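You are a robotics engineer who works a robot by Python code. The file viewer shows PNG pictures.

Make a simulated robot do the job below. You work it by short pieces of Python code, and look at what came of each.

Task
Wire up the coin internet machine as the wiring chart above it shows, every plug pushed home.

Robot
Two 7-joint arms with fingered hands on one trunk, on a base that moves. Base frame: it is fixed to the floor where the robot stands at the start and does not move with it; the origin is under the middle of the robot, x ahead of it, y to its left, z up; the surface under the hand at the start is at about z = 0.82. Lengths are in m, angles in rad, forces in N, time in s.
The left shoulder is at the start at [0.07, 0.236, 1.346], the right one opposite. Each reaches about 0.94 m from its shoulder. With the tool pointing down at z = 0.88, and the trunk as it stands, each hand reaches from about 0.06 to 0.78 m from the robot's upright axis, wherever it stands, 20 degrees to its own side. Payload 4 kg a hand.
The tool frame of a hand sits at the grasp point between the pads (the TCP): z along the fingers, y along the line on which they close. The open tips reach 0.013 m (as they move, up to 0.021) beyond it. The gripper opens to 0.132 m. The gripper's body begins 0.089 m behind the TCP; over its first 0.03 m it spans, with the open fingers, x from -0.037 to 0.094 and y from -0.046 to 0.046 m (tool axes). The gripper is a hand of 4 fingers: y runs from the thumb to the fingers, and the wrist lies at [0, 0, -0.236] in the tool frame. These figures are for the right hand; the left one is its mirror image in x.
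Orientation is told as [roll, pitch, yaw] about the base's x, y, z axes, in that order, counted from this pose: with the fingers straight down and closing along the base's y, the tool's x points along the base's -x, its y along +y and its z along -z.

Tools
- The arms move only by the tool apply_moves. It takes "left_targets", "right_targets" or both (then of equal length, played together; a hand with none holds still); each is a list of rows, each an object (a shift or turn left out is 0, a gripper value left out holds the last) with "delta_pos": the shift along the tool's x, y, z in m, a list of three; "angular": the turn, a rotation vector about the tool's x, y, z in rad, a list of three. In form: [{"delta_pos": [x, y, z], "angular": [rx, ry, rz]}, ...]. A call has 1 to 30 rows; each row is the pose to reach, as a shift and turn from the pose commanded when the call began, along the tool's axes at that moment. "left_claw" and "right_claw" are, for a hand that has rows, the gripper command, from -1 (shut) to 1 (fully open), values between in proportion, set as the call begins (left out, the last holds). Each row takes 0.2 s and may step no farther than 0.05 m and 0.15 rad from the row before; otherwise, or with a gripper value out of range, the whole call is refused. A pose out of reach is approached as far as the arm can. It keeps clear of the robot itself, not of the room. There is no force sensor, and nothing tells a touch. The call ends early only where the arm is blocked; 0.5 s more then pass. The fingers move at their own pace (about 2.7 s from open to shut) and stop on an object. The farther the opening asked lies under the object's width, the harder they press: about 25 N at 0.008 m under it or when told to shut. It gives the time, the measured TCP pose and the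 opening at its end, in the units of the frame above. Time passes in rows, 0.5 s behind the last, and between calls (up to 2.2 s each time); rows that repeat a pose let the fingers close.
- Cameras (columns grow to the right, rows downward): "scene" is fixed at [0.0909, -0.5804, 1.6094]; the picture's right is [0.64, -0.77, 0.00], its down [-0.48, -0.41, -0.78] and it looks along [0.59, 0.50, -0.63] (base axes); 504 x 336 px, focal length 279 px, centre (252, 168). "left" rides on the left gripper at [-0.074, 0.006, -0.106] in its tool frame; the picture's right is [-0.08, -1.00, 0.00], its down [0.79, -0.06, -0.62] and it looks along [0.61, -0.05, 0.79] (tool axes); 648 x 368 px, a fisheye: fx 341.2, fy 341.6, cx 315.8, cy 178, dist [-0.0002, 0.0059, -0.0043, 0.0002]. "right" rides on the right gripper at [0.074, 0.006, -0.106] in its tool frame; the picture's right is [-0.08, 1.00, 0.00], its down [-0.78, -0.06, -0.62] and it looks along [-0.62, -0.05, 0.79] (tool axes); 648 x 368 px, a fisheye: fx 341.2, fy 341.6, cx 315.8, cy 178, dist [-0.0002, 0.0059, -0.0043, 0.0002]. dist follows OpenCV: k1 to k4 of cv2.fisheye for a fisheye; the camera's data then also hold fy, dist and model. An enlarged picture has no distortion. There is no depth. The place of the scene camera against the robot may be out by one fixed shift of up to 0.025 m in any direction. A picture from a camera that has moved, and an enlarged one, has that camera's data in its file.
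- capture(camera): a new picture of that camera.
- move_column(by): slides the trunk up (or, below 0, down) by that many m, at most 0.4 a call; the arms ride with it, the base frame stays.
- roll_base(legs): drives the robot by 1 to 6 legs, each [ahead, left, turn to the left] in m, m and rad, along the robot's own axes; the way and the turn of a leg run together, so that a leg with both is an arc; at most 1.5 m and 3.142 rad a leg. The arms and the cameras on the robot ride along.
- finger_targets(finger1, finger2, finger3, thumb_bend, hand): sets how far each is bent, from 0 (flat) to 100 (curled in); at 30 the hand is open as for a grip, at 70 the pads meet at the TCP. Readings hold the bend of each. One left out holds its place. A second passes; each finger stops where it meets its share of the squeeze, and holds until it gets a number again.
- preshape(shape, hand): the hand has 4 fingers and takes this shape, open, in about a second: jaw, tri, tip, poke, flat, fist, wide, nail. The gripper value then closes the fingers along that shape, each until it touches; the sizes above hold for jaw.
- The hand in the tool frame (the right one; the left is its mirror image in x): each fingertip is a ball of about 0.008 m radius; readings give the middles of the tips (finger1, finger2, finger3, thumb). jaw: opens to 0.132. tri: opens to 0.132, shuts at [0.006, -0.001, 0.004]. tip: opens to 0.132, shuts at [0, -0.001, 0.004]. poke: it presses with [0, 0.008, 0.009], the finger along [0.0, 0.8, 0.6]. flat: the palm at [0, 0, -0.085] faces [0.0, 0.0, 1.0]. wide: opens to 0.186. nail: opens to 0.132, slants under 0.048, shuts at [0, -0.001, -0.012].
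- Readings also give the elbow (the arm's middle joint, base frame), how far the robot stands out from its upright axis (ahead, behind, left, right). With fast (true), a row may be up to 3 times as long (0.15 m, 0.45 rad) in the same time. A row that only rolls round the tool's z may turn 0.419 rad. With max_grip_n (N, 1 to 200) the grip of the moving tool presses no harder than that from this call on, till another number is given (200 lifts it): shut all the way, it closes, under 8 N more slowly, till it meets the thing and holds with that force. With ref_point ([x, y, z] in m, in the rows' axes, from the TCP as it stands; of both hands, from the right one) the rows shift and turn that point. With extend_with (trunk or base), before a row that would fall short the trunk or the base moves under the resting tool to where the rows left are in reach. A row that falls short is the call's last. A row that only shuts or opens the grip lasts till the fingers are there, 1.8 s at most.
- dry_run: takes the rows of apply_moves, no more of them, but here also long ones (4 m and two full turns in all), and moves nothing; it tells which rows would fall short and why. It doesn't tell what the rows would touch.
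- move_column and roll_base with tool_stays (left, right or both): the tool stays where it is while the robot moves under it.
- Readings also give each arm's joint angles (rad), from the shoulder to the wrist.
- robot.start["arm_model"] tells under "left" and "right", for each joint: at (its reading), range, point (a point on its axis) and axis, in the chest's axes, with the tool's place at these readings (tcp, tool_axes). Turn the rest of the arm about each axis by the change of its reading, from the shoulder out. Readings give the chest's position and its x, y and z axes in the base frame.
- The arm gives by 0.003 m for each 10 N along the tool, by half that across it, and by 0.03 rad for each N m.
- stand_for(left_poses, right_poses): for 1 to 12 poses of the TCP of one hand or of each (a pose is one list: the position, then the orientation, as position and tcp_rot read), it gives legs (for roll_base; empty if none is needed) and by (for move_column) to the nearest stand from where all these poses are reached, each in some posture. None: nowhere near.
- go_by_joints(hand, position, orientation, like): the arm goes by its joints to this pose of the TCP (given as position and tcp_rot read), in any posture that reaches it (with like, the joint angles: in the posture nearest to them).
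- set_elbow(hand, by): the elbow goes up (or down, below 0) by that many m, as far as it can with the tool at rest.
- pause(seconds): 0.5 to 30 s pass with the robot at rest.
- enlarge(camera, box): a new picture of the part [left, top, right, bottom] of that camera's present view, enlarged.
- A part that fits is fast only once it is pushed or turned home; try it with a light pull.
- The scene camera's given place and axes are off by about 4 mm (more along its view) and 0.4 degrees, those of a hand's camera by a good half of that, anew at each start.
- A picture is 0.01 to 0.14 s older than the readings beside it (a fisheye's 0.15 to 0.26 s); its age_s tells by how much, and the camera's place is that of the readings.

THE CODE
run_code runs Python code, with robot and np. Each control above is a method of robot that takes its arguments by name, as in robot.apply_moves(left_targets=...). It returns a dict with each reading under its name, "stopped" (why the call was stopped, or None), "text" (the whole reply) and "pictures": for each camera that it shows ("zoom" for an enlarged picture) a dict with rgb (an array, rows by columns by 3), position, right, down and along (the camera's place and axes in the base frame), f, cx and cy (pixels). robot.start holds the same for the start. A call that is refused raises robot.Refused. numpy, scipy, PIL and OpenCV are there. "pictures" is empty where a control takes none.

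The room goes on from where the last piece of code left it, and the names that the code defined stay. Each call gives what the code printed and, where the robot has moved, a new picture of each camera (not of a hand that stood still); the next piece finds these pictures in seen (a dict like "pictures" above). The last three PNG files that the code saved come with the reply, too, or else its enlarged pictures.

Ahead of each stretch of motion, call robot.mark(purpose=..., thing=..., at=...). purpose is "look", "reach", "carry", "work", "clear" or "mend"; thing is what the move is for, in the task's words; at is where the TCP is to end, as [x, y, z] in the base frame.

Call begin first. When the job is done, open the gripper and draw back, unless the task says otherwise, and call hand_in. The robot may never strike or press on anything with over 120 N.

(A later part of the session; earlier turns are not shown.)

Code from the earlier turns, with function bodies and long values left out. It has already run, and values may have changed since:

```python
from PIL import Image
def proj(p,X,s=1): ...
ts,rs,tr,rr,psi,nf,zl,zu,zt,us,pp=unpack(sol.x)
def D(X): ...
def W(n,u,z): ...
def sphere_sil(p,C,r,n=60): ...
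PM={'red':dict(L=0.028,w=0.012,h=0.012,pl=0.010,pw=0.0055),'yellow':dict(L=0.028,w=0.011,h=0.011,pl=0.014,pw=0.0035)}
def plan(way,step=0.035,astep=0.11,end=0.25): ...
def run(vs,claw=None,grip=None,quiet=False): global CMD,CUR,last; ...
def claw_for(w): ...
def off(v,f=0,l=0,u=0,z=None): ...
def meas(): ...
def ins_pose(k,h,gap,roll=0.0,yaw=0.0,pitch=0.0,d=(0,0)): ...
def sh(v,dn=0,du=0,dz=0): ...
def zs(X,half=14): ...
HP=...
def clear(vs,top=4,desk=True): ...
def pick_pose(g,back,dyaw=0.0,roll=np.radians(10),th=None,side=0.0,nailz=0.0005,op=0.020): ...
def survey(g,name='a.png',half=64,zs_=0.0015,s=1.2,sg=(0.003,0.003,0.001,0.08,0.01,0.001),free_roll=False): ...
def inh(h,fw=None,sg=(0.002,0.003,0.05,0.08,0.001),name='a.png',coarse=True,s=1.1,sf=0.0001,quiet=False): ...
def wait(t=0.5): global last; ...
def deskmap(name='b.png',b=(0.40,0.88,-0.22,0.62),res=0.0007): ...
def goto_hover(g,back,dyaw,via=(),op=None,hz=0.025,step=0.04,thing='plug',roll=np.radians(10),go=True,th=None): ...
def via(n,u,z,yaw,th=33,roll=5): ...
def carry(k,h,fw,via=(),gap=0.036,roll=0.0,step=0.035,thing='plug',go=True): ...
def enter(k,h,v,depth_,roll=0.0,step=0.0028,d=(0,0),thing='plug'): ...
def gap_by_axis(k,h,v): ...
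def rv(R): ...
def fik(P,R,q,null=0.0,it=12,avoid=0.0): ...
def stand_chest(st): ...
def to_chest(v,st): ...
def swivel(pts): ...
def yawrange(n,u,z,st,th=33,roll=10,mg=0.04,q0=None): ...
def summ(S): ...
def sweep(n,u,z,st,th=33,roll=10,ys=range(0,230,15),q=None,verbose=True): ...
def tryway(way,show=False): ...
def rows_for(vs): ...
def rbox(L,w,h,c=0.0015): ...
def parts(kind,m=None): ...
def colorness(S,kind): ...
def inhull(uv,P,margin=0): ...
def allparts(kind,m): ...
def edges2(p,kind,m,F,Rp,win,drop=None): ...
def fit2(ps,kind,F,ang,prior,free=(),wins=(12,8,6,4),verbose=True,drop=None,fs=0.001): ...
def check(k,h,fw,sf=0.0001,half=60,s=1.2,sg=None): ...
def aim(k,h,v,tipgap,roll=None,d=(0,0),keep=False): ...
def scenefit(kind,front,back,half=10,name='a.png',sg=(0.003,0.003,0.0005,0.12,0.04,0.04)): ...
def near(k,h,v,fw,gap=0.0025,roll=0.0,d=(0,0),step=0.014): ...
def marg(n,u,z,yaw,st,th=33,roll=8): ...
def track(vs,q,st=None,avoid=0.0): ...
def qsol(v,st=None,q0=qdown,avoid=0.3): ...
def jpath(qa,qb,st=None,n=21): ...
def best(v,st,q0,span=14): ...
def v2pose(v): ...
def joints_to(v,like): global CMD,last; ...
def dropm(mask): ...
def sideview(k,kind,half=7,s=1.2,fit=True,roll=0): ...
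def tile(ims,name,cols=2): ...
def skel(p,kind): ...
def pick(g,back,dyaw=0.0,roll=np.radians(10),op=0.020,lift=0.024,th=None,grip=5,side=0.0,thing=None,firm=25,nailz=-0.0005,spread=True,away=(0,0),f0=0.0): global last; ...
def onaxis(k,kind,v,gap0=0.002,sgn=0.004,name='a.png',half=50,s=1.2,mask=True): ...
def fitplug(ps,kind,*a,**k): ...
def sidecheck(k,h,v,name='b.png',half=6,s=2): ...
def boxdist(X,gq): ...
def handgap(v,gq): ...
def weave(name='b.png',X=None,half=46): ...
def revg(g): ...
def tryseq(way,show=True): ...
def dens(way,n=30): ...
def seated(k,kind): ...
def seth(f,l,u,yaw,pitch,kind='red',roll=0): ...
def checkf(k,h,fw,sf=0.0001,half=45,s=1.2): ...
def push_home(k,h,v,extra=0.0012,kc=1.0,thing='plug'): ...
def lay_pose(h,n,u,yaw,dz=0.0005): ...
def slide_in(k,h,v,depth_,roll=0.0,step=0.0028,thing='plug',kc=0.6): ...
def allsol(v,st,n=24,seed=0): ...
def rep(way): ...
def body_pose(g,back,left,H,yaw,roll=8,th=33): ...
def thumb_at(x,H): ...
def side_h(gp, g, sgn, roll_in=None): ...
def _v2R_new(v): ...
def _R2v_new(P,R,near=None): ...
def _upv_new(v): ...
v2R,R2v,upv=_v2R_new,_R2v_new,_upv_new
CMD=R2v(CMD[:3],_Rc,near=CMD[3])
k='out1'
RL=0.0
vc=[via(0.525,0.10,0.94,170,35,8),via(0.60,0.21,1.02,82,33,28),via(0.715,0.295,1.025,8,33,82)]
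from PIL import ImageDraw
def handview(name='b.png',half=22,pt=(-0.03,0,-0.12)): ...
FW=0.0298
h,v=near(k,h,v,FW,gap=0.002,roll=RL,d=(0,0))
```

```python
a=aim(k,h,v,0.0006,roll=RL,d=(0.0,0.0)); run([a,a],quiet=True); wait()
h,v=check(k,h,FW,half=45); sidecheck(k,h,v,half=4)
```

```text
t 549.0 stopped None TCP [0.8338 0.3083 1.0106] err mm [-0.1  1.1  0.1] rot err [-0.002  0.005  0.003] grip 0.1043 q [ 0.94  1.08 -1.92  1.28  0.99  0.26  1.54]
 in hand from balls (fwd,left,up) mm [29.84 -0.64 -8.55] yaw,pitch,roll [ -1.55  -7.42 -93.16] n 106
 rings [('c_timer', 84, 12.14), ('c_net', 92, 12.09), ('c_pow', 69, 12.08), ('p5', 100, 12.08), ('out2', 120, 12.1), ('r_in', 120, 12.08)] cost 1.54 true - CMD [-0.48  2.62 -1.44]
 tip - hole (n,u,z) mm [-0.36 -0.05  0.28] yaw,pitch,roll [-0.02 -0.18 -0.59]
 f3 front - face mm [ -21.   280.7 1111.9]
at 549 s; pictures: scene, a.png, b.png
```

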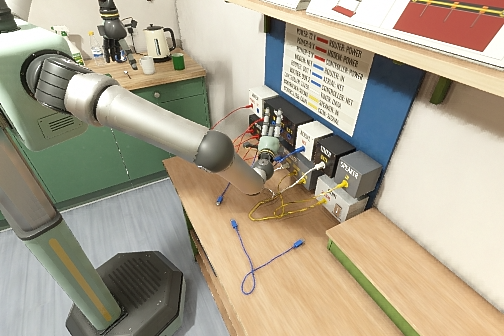

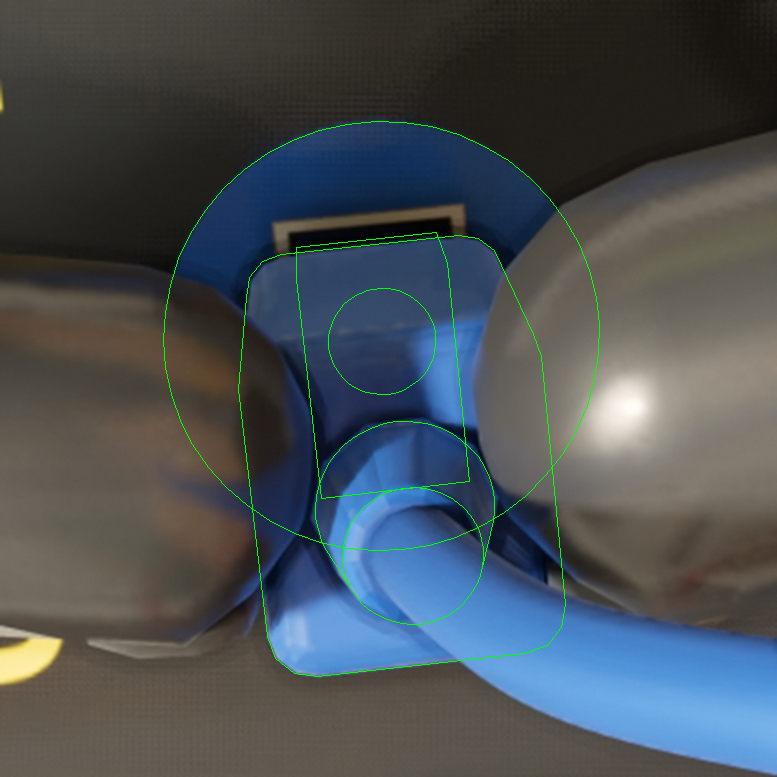

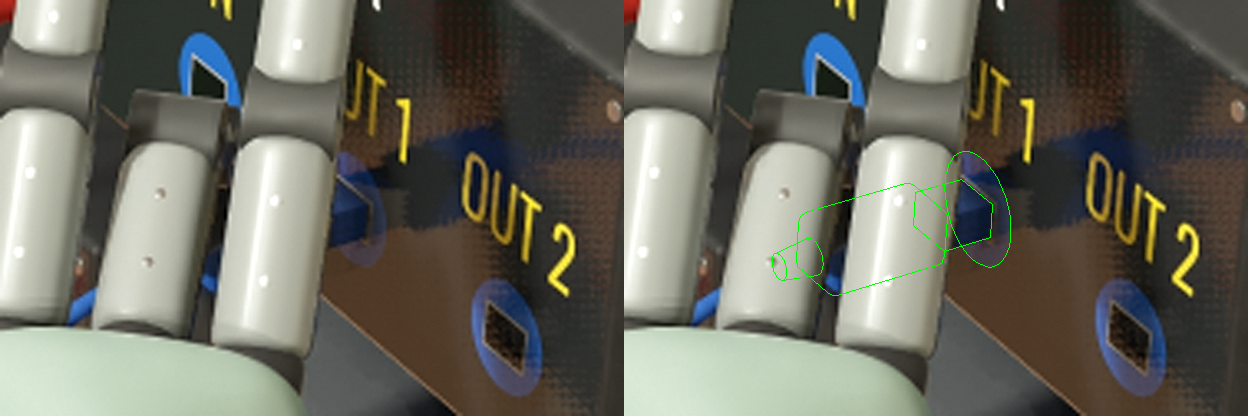

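```python
slide_in(k,h,v,0.0095,roll=RL,thing='blue cord plug into ROUTER OUT 1')
h2,v=check(k,h,None,half=45); sidecheck(k,h2,v,half=4)
```

```text
t 551.0 stopped None TCP [0.84   0.3095 1.0095] err mm [-3.8  2.3 -0.8] rot err [-0.002  0.005  0.002] grip 0.1045 q [ 0.97  1.06 -1.96  1.24  1.    0.26  1.58]
 in hand from balls (fwd,left,up) mm [29.06 -0.46 -8.38] yaw,pitch,roll [ -1.29  -7.85 -93.01] n 108
 rings [('c_timer', 84, 12.14), ('c_net', 92, 12.1), ('c_pow', 68, 12.07), ('p5', 100, 12.06), ('out2', 120, 12.11), ('out1', 53, 11.78), ('r_in', 120, 12.06)] cost 1.99 true - CMD [-4.05  2.47 -1.59]
 tip - hole (n,u,z) mm [ 5.13 -0.15  0.15] yaw,pitch,roll [ 0.44  0.12 -0.48]
 f3 front - face mm [ -14.7  280.6 1111.6]
at 551 s; pictures: scene, right, a.png, b.png
```

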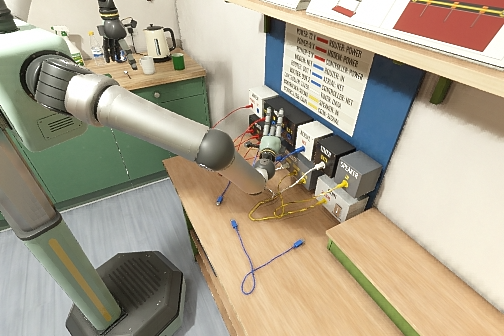

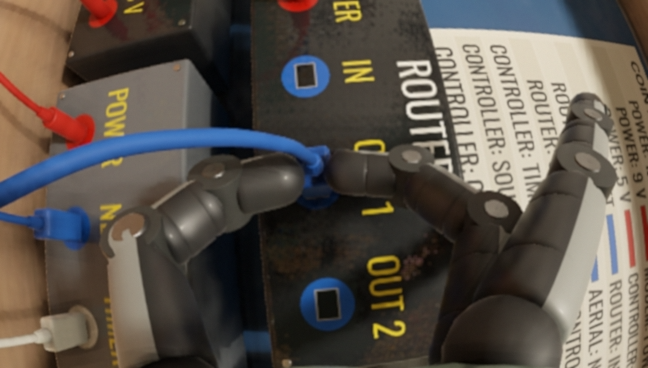

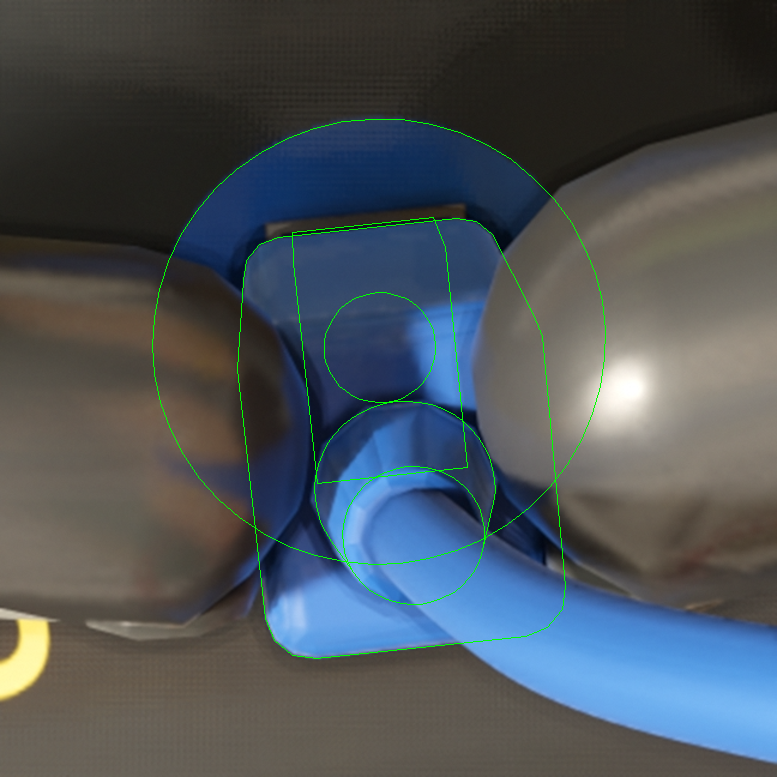

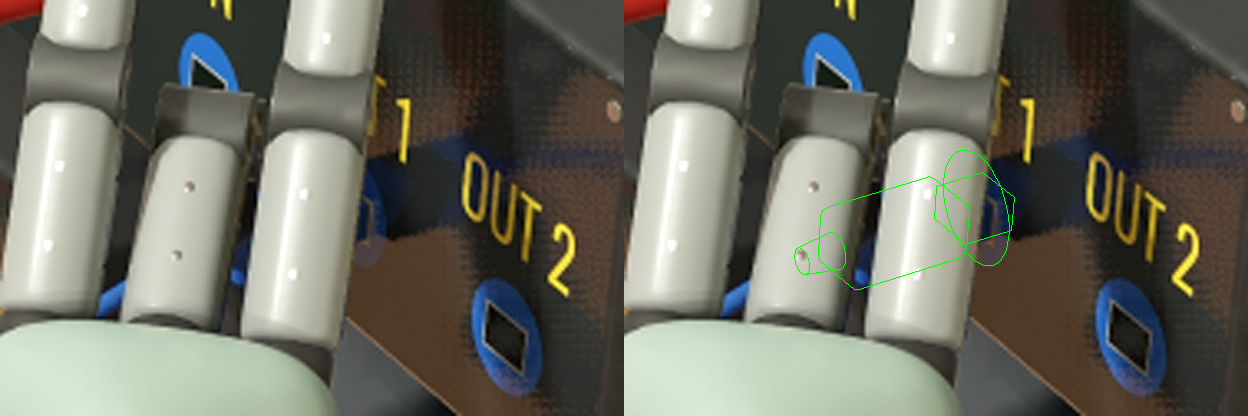

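```python
push_home(k,h2,v,extra=0.0018,thing='blue cord plug home in ROUTER OUT 1')
h3,v=check(k,h2,None,half=45); print(np.array(gap_by_axis(k,h3,v))*1000)
weave('b.png',X=W(0.83,0.2,1.0),half=20)
```

```text
t 552.7 stopped None TCP [0.8452 0.3078 1.0094] err mm [-6.5  0.4 -1. ] rot err [-0.005  0.006  0.006] grip 0.1045 q [ 0.97  1.05 -1.94  1.21  1.    0.27  1.59]
 in hand from balls (fwd,left,up) mm [28.34 -0.25 -7.89] yaw,pitch,roll [ -1.06  -7.73 -93.03] n 109
 rings [('c_timer', 84, 12.11), ('c_net', 92, 12.1), ('c_pow', 66, 12.08), ('p5', 100, 12.08), ('out2', 120, 12.1), ('r_in', 120, 12.09)] cost 1.82 true - CMD [-6.88  2.51 -1.78]
 tip - hole (n,u,z) mm [ 9.49 -0.24  0.25] yaw,pitch,roll [ 0.42  0.34 -0.56]
 f3 front - face mm [  -9.5  280.9 1111.5]
[0.8386 1.806 ]
at 553 s; pictures: scene, right, a.png, b.png
```

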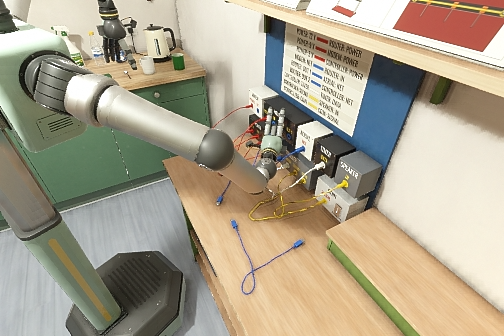

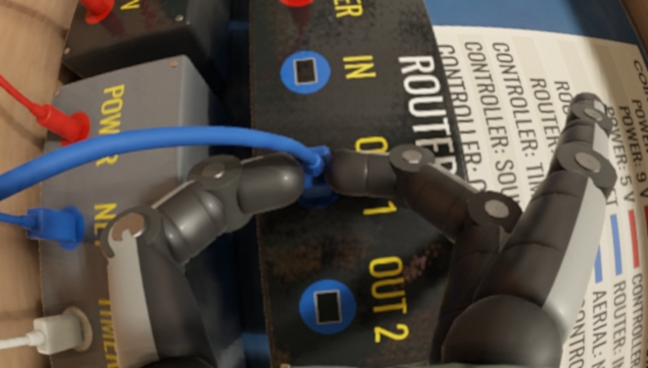

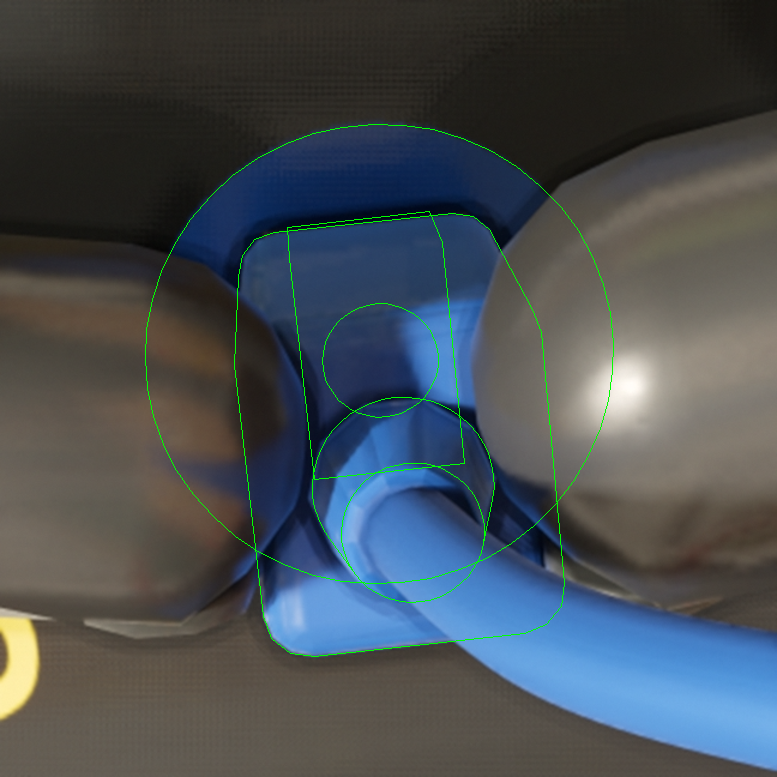

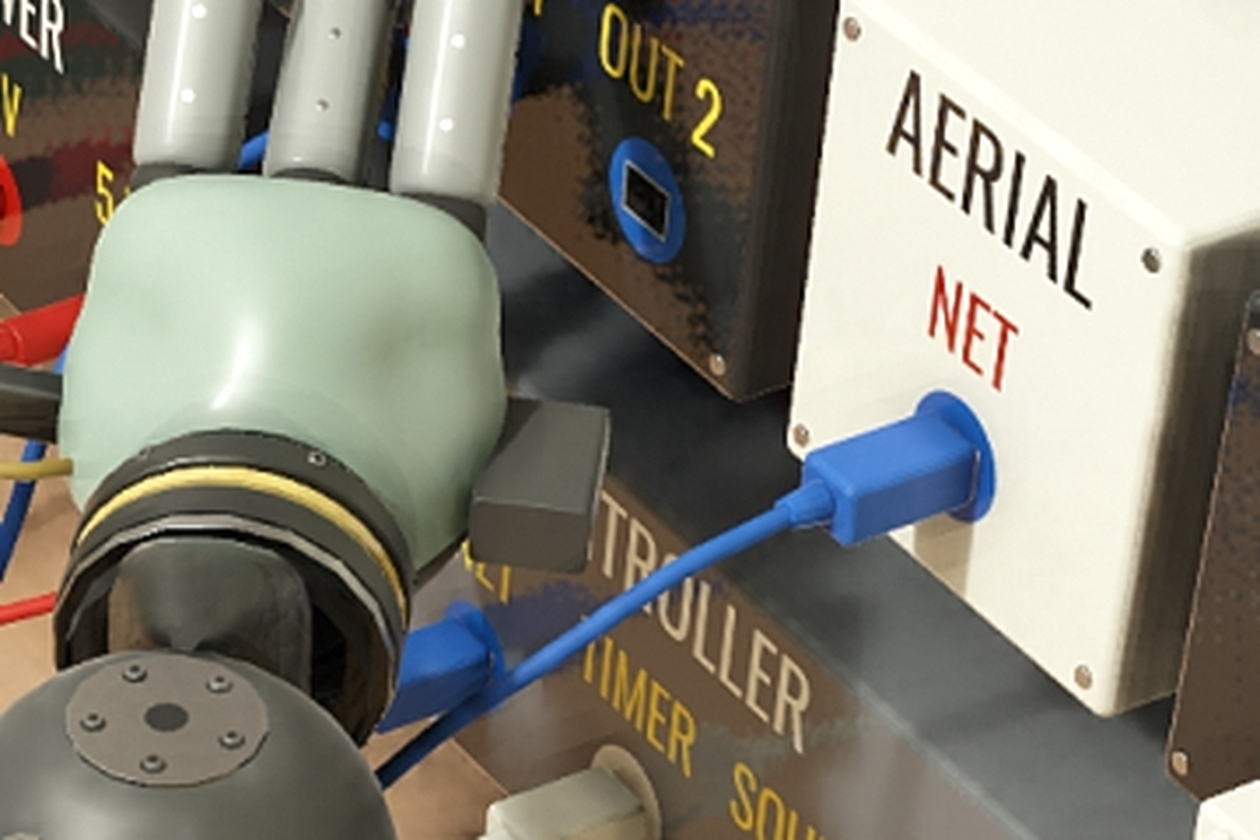

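```python
v_prev=v.copy(); e=sh(CMD,0.0013); run([e],quiet=True); wait()
h4,v=check(k,h3,None,half=45); print(np.array(gap_by_axis(k,h4,v))*1000,'hand moved',D(v[:3]-v_prev[:3])*1000)
```

```text
t 553.5 stopped None TCP [0.8452 0.3078 1.0093] err mm [-7.7  0.4 -1.1] rot err [-0.005  0.006  0.006] grip 0.1045 q [ 0.96  1.05 -1.94  1.21  1.    0.27  1.6 ]
 in hand from balls (fwd,left,up) mm [28.48 -0.2  -7.89] yaw,pitch,roll [ -1.03  -7.65 -92.98] n 109
 rings [('c_timer', 85, 12.12), ('c_net', 92, 12.1), ('c_pow', 64, 12.08), ('p5', 100, 12.06), ('out2', 120, 12.11), ('r_in', 120, 12.08)] cost 1.99 true - CMD [-8.07  2.56 -1.85]
 tip - hole (n,u,z) mm [ 9.74 -0.2   0.23] yaw,pitch,roll [ 0.39  0.35 -0.53]
 f3 front - face mm [  -9.3  281.  1111.4]
[0.7244 1.5583] hand moved [ 0.1067  0.0406 -0.0652]
at 554 s; pictures: scene, a.png
```

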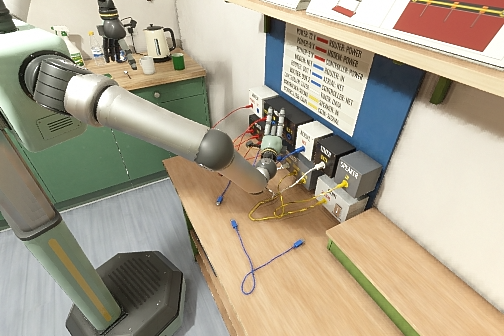

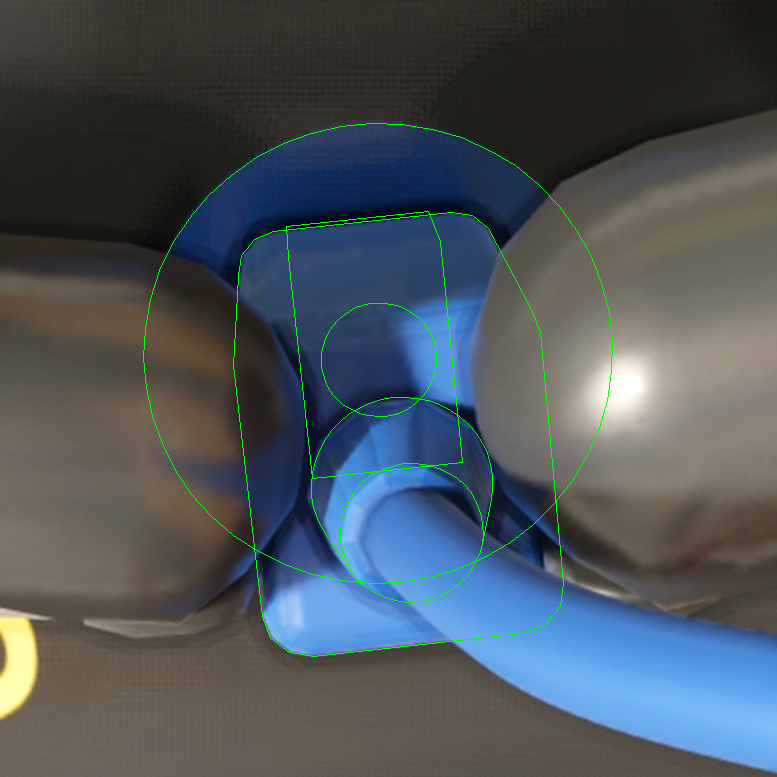

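```python
w=CMD.copy(); w[:3]=v[:3]; w=sh(w,0.0003,-0.0012,0.0012)
r1=sh(w,-0.014,-0.020); r2=sh(w,-0.05,-0.032,0.042); r2[5]=np.radians(80)
gB2=scenefit('blue',(0.549,0.110),(0.546,0.082),name=None)
RLp=np.radians(5.5)
gp=pick_pose(gB2,0.028,np.radians(1),RLp); hv=off(gp,u=0.025)
mid=[via(0.70,0.22,1.07,15,33,45),via(0.58,0.11,0.98,65,33,10),off(hv,u=0.022,f=-0.006),hv]
print(rep([r1,r2]+mid+[gp])); clear(plan([r1,r2]+mid))
R_=v2R(gp); h0=dict(kind='blue',Ft=R_.T@(gB2['F']-gp[:3]),Rt=R_.T@gB2['R'],m=dict(PM['blue']))
vc=[via(0.56,0.11,0.94,70,33,5),via(0.66,0.27,1.04,22,34,4),via(0.745,0.355,1.025,3,35,3)]
print(rep([r1,r2]+mid+[gp]+vc+[ins_pose('r_in',h0,0.03),ins_pose('r_in',h0,-0.007)]))
```

```text
blue F [0.5494 0.1099 0.826 ] yaw,pitch,roll deg [83.54 -0.21  1.03] {} sd [0.32 0.33 0.5 ] [0.36 0.76 1.07] n [115] cost 1.7
OK
 clear mm [('f3dip', 'ROUTER', 22.2), ('ttip', 'ROUTER', 24.8), ('f3tip', 'ROUTER', 25.9), ('f2tip', 'ROUTER', 26.1)]
OK
at 554 s; pictures: scene, 1860_zoom.png
```

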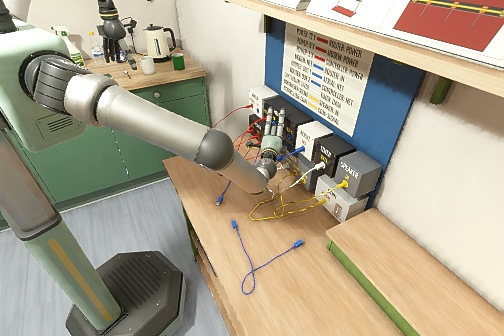

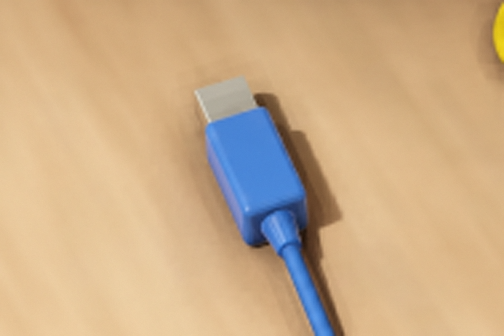

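```python
w=CMD.copy(); w[:3]=v[:3]; w=sh(w,0.0003,-0.0022,0.0014)
r1=sh(w,-0.014,-0.020); r2=sh(w,-0.05,-0.032,0.042); r2[5]=np.radians(80)
robot.mark(purpose='clear',thing='blue cord plug in ROUTER OUT 1',at=r2[:3].tolist())
run([w,w],claw=claw_for(0.018),grip=25,quiet=True)
run(plan([r1,r2],step=0.018,end=0.8))
ok=goto_hover(gB2,0.028,np.radians(1),via=mid[:2],op=0.021,thing='blue cord plug for ROUTER IN',roll=RLp)
g=survey(gB2,half=54,sg=(.003,.003,.001,.05,.02,.02))
a1,a2=sideview('out1','blue',half=4); b1,b2=sideview('aerial','blue',half=4); tile([a1,a2,b1,b2],'b.png')
weave('c.png',X=W(0.72,0.26,0.9),half=44)
```

```text
t 556.2 stopped None TCP [0.7949 0.2779 1.0514] err mm [-0.3  2.1 -0.5] rot err [ 0.002 -0.003  0.001] grip 0.019 q [ 1.18  1.4  -2.    1.7   0.63  0.21  1.27]
 clear mm [('f1tip', 'desk', 2.4), ('tdip', 'desk', 5.9), ('f2dip', 'desk', 12.9), ('f1dip', 'desk', 13.1)]
t 561.6 stopped None TCP [0.5458 0.0882 0.8471] err mm [-0.4  1.1 -1.5] rot err [-0.003  0.001  0.005] grip 0.0206 q [ 1.01  1.64 -1.84  1.66 -0.54  0.52 -1.02]
blue F [0.5499 0.1082 0.8266] yaw,pitch,roll deg [83.62 -0.15  0.31] {} sd [0.1  0.19 0.1 ] [0.09 0.17 0.26] n [296] cost 10.4
 from balls [ 27.1  -0.7 -30.8] yaw rel -1.1
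out1 ring (86, np.float64(12.14), array([-0. , -0.5, -0. ])) front - hole [-0.27 -0.01  0.07] [-0.1 -0.4 -0. ] 85
aerial ring (89, np.float64(12.04), array([ 0. , -0.2, -0.1])) front - hole [-0.26 -0.07  0.01] [ 0.1 -0.6 -0.1] 94
at 562 s; pictures: scene, right, a.png, b.png, c.png
```

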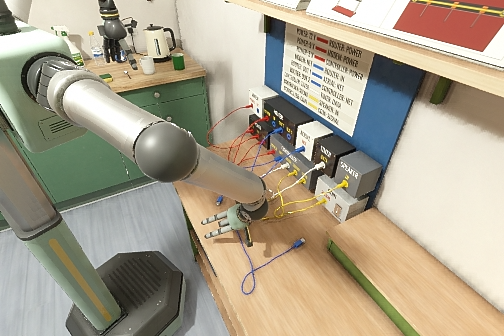

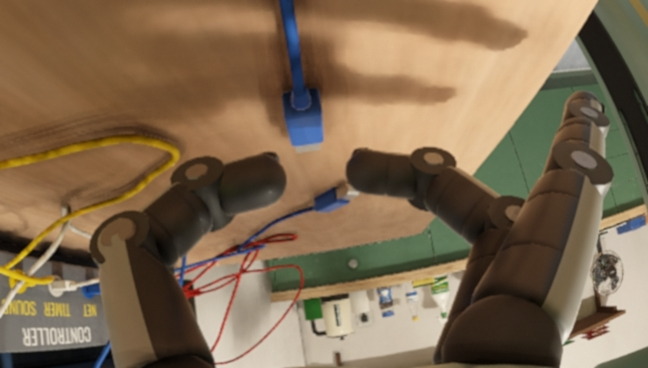

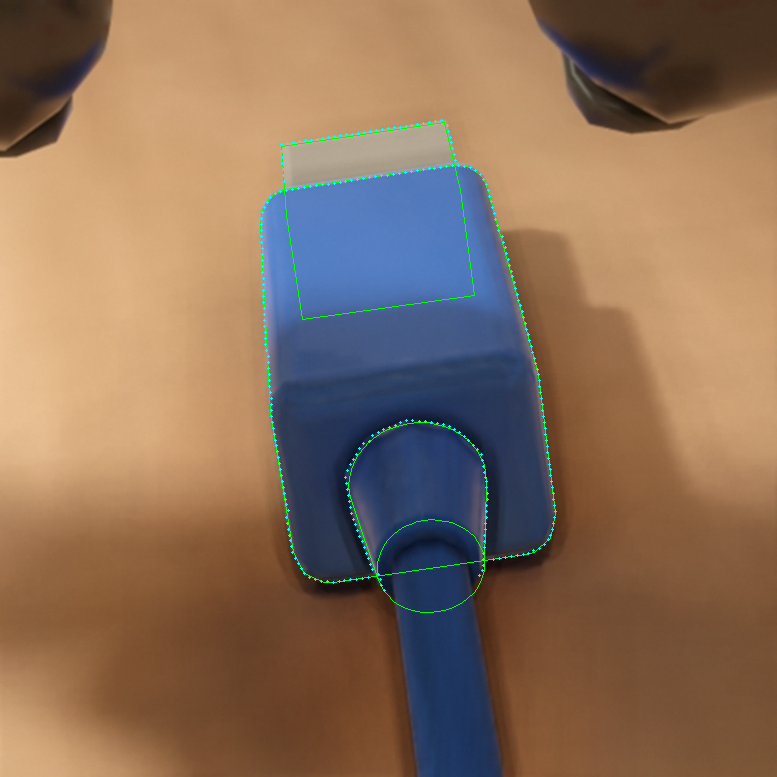

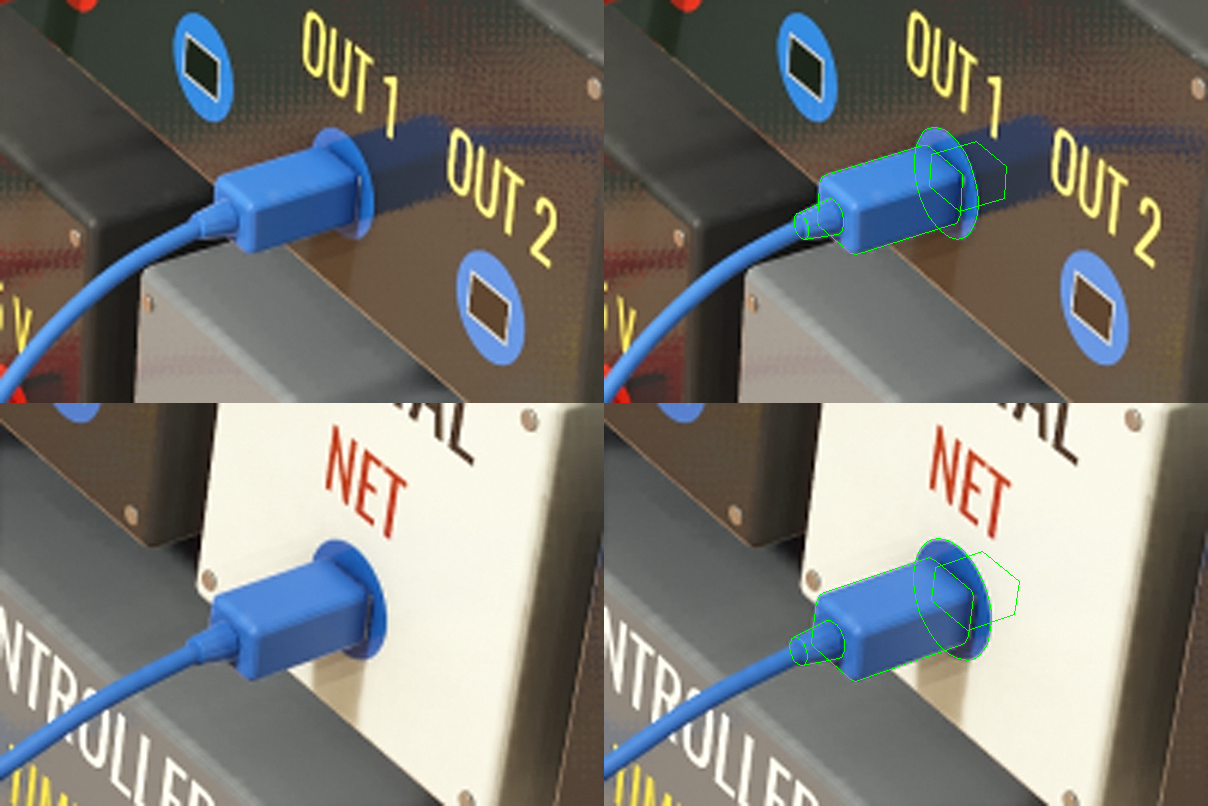

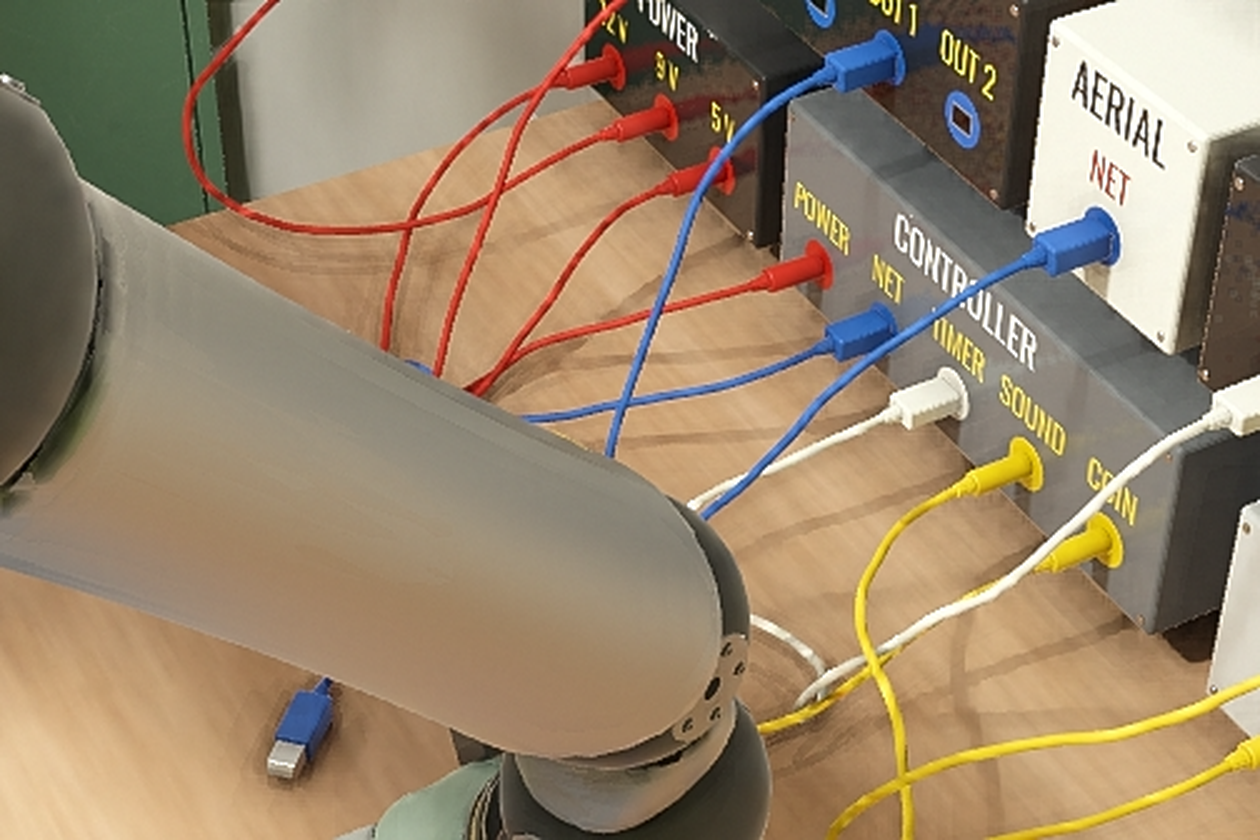

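```python
h=pick(g,0.0278,np.radians(1),roll=RLp,op=0.021,thing='blue cord plug to ROUTER IN',lift=0.028,away=(0.0,0.006))
h=inh(h,None,sg=(.002,.003,.08,.12,.1),sf=.002)
k='r_in'; hm=ins_pose(k,h,0.0); print(np.degrees(hm[3:]-[psi,0,0]),handgap(hm,seated('out1','blue')),handgap(hm,seated('r_pow','red'))); clear([hm])
```

```text
clear mm [('f1tip', 'desk', 1.5), ('tdip', 'desk', 5.0), ('f2dip', 'desk', 11.9)]
 down err [ 0.5  0.7 -1. ] shut err [-1.2  0.7 -0.6] grip 0.0106 [7.0, 72.0, 17.0, 56.0]
 firm 0.0085 [[-0.0001, 0.0121, -0.0109], [0.0001, -0.0155, -0.0131]]
t 568.0 stopped None TCP [0.5479 0.0923 0.8586] err mm [1.2 0.7 0.5] rot err [-0.001 -0.001  0.002] grip 0.1045 q [ 1.    1.66 -1.8   1.69 -0.57  0.51 -1.02]
[[0.0239, 0.103, -0.0133], [-0.0001, 0.0121, -0.0109], [-0.0227, 0.1034, -0.0126], [0.0001, -0.0155, -0.0131]] [1.0, 73.0, 1.0, 89.0]
 in hand from balls (fwd,left,up) mm [30.05 -0.2  -6.05] yaw,pitch,roll [-1.58 -0.98 -3.09] n 193
[ 1.5222 34.0641  3.0623] {'ttip': np.float64(-0.8), 'tdip': np.float64(-0.8), 'f2tip': np.float64(56.9), 'f2dip': np.float64(73.3), 'f1tip': np.float64(125.1)} {'ttip': np.float64(61.1), 'tdip': np.float64(77.1), 'f2tip': np.float64(5.9), 'f2dip': np.float64(5.9), 'f1tip': np.float64(29.6)}
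 clear mm [('f3tip', 'MODEM', 5.9), ('f3tip', 'ROUTER', 10.6), ('f3dip', 'ROUTER', 12.2), ('f3dip', 'MODEM', 18.6)]
at 568 s; pictures: scene, right, a.png
```

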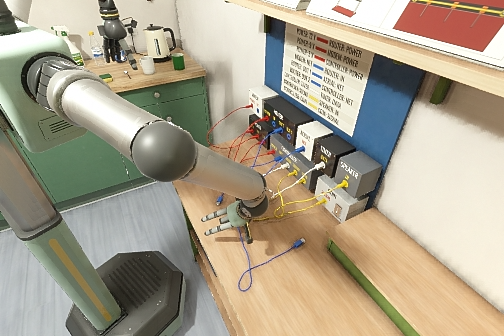

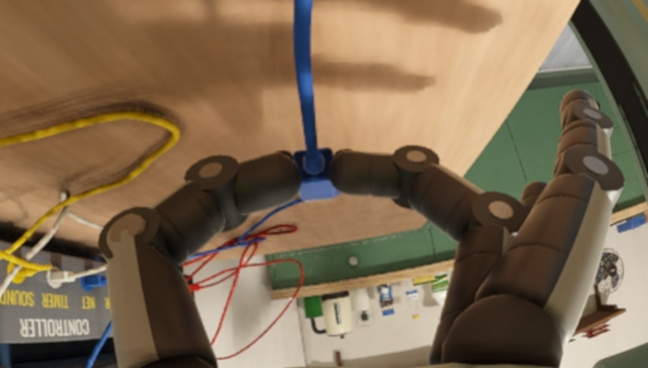

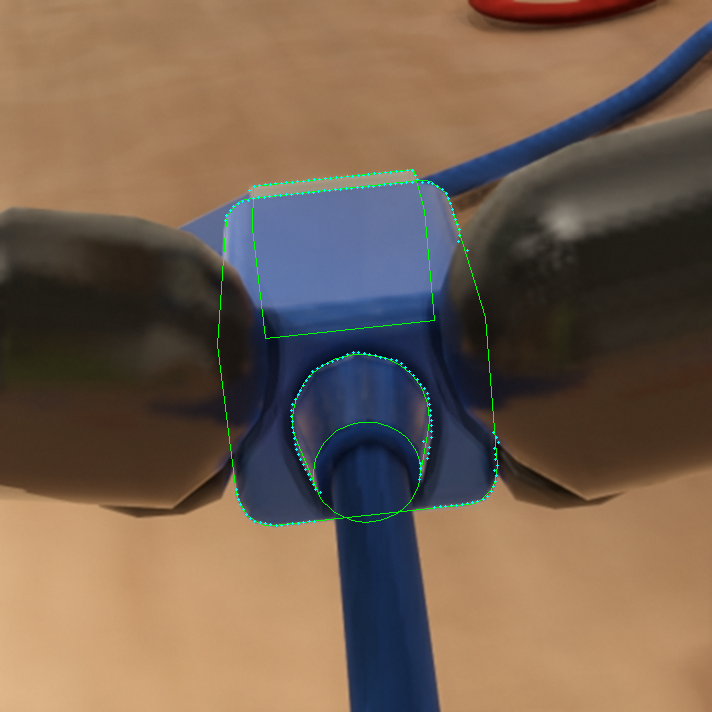

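```python
RL=0.0; YB=0.0
vc=[via(0.555,0.13,0.93,75,33,5),via(0.60,0.25,1.02,40,34,4),via(0.68,0.34,1.045,12,34,3),via(0.755,0.36,1.022,2,34,3)]
print(rep(vc+[ins_pose(k,h,0.03),ins_pose(k,h,-0.007)]))
h,v=carry(k,h,None,via=vc,gap=0.03,roll=RL,step=0.024,thing='blue cord plug to ROUTER IN'); sidecheck(k,h,v)
deskmap('c.png',b=(0.42,0.86,-0.2,0.45),res=0.0005)
```

```text
OK
 clear mm [('f3tip', 'MODEM', 35.7), ('f3tip', 'ROUTER', 37.4), ('f3dip', 'ROUTER', 42.2)]
t 573.7 stopped None TCP [0.8144 0.3623 1.003 ] err mm [-0.2  1.6 -1.1] rot err [-0.001 -0.002  0.004] grip 0.1049 q [ 1.42  0.92 -1.56  1.7  -1.12 -0.61  1.01]
 in hand from balls (fwd,left,up) mm [29.1  -0.23 -7.76] yaw,pitch,roll [-1.6  -4.99 -2.57] n 149
 rings [('c_sound', 101, 12.03), ('c_timer', 87, 12.06), ('c_net', 87, 12.06), ('c_pow', 57, 11.91), ('p5', 100, 12.07), ('p9', 72, 12.08), ('p12', 100, 12.07), ('out2', 53, 12.38), ('r_in', 82, 12.04), ('m_net', 101, 12.02)] cost 2.47 true - CMD [-1.16  2.36 -0.38]
 tip - hole (n,u,z) mm [-20.81   2.39  -2.81] yaw,pitch,roll [ 0.35 -3.85  0.53]
 f3 front - face mm [ -38.3  465.4 1032.4]
at 574 s; pictures: scene, right, a.png, b.png, c.png
```

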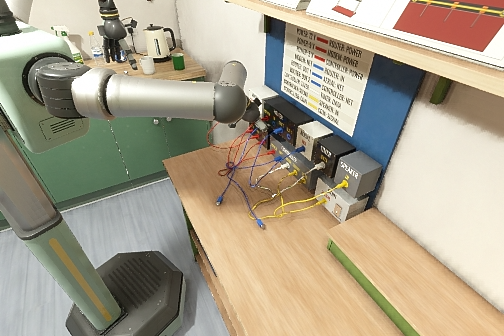

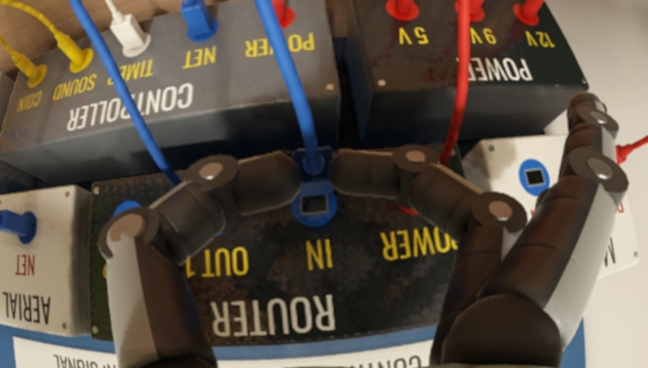

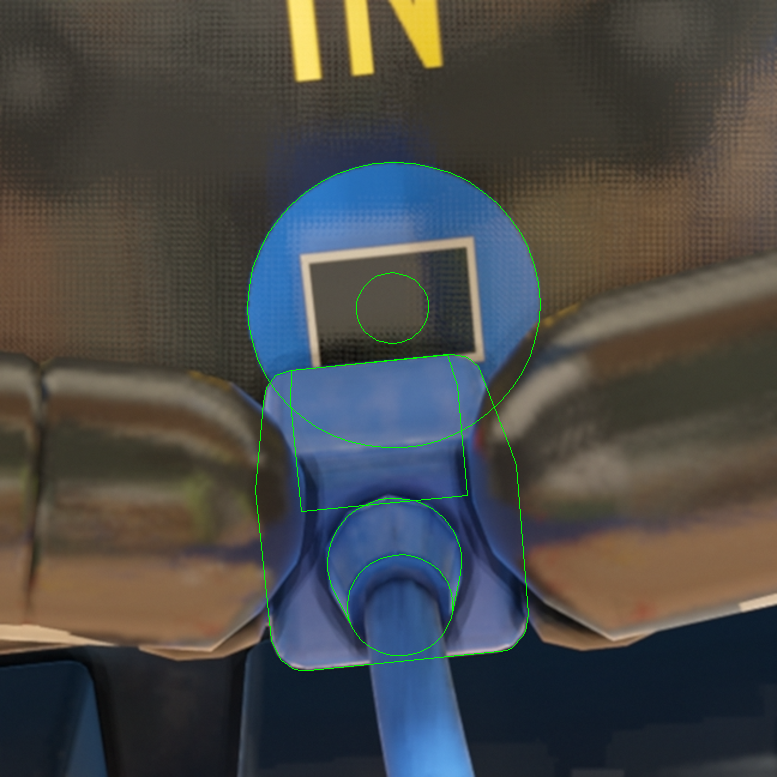

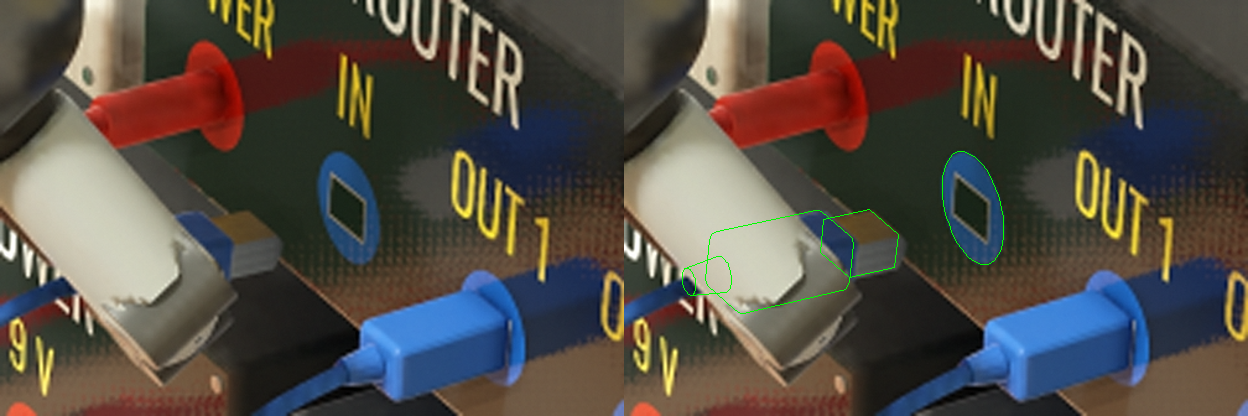

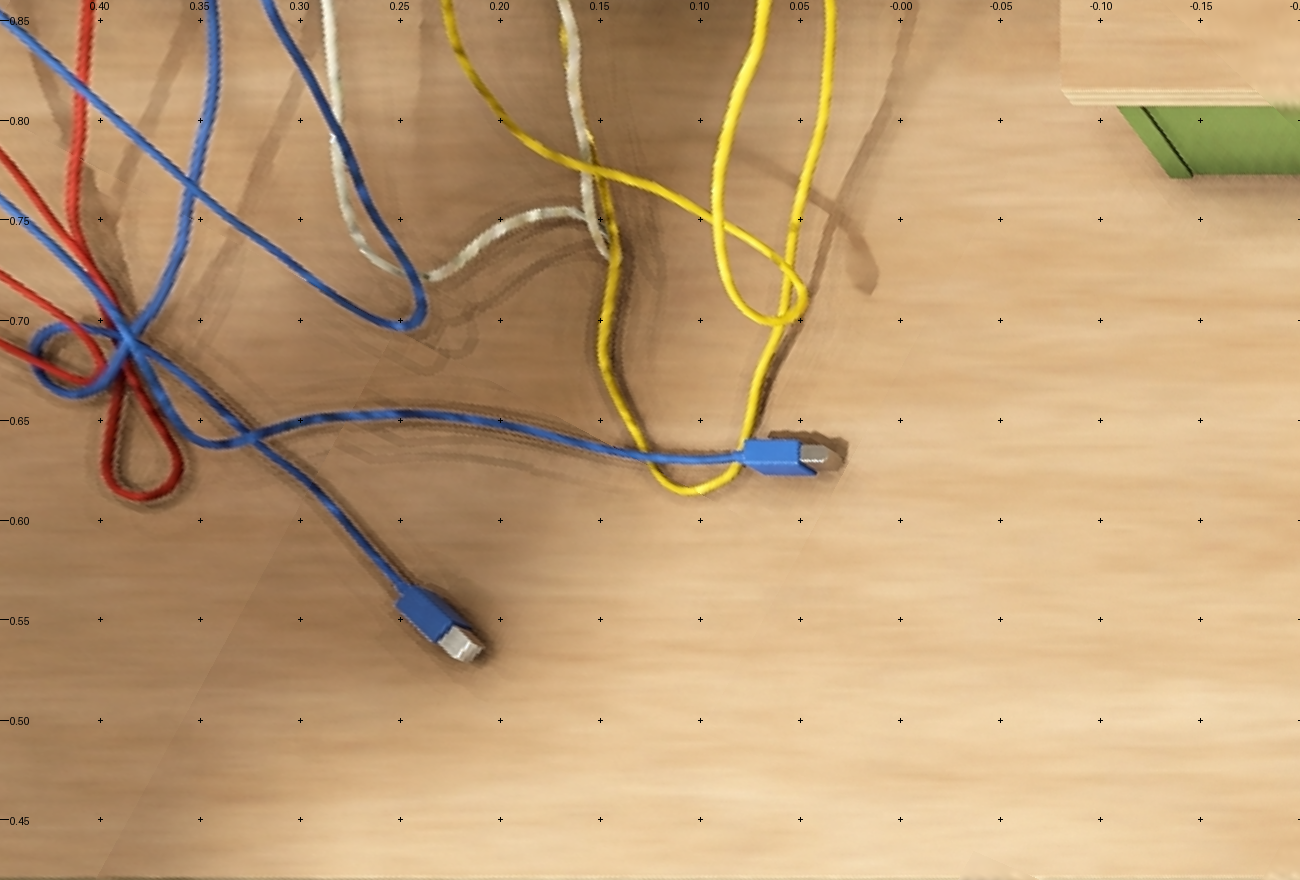

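```python
FW=0.0300
h=inh(h,FW,name=None,sg=(.001,.001,.04,.04,.03),coarse=False)
h,v=near(k,h,v,FW,gap=0.002,roll=RL,d=(0,0.0001)); sidecheck(k,h,v)
a=aim(k,h,v,-0.0113,roll=RL); a[:3]+=v[:3]-CMD[:3]; print(handgap(a,seated('out1','blue'))['ttip'],handgap(a,seated('r_pow','red'))['f2tip']); clear([a],2)
```

```text
in hand from balls (fwd,left,up) mm [29.98 -0.34 -7.97] yaw,pitch,roll [-1.79 -4.58 -2.57] n 150
t 575.3 stopped None TCP [0.833  0.3605 1.0045] err mm [ 0.4  1.9 -0.5] rot err [0.001 0.003 0.007] grip 0.1049 q [ 1.41  0.91 -1.57  1.67 -1.05 -0.65  0.95]
 in hand from balls (fwd,left,up) mm [30.08 -0.34 -8.02] yaw,pitch,roll [-1.8  -4.63 -2.46] n 146
 rings [('c_sound', 70, 12.0), ('c_timer', 87, 12.04), ('out2', 82, 11.98), ('r_in', 63, 11.94), ('m_net', 78, 11.95)] cost 0.88 true - CMD [-0.94  2.51 -0.51]
 tip - hole (n,u,z) mm [-1.65  0.28 -0.3 ] yaw,pitch,roll [ 0.2  -0.41  0.17]
 f3 front - face mm [ -21.7  463.6 1032.7]
0.2 5.6
 clear mm [('f3tip', 'MODEM', 7.0), ('f3tip', 'ROUTER', 11.7)]
at 575 s; pictures: scene, right, a.png, b.png
```

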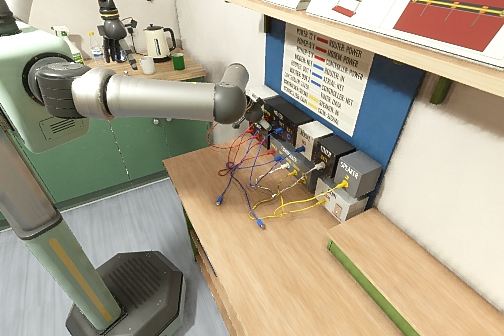

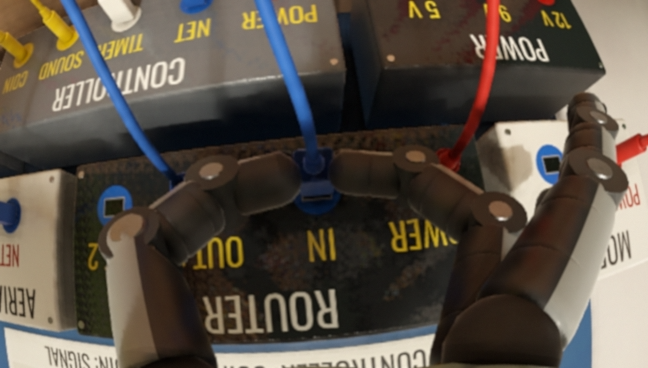

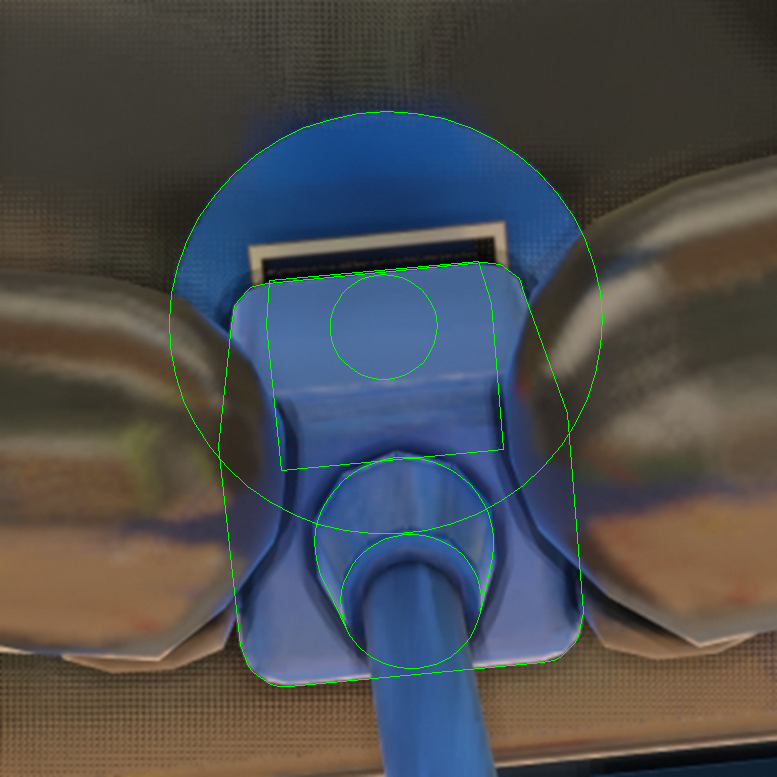

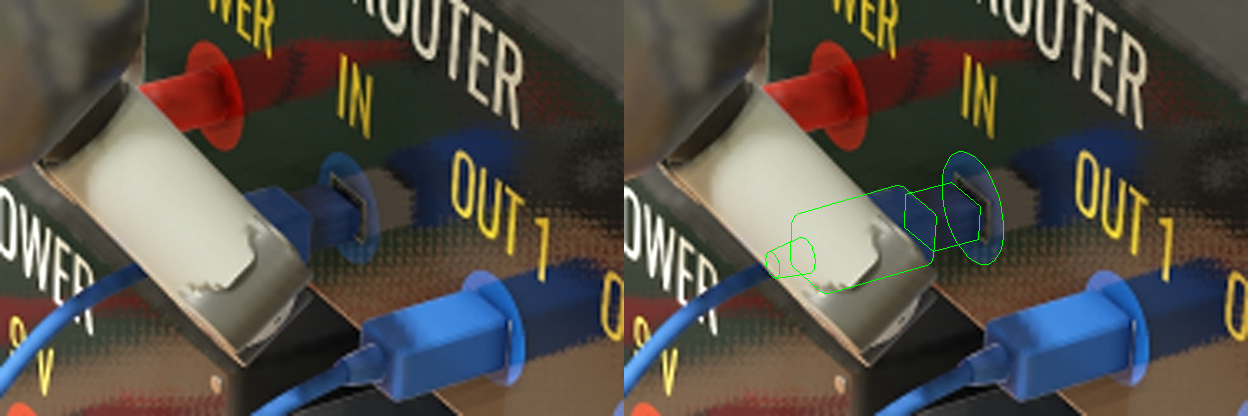

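```python
enter(k,h,v,0.0095,roll=RL,thing='blue cord plug into ROUTER IN',d=(0,0.0001))
h2,v=check(k,h,FW,half=45); sidecheck(k,h2,v)
```

```text
t 577.2 stopped None TCP [0.8406 0.3616 1.0038] err mm [-3.2  3.3 -1.4] rot err [0.001 0.004 0.007] grip 0.1039 q [ 1.41  0.9  -1.57  1.63 -1.04 -0.65  0.93]
 in hand from balls (fwd,left,up) mm [30.05 -0.39 -6.8 ] yaw,pitch,roll [-1.43 -4.82 -1.88] n 119
 rings [('c_sound', 56, 12.35), ('c_timer', 88, 12.05), ('out2', 101, 12.01), ('m_net', 65, 12.06)] cost 3.06 true - CMD [-3.96  3.69 -0.23]
 tip - hole (n,u,z) mm [6.36 1.08 1.51] yaw,pitch,roll [ 0.25 -0.25  0.37]
 f3 front - face mm [ -13.1  464.8 1032.6]
at 577 s; pictures: scene, right, a.png, b.png
```

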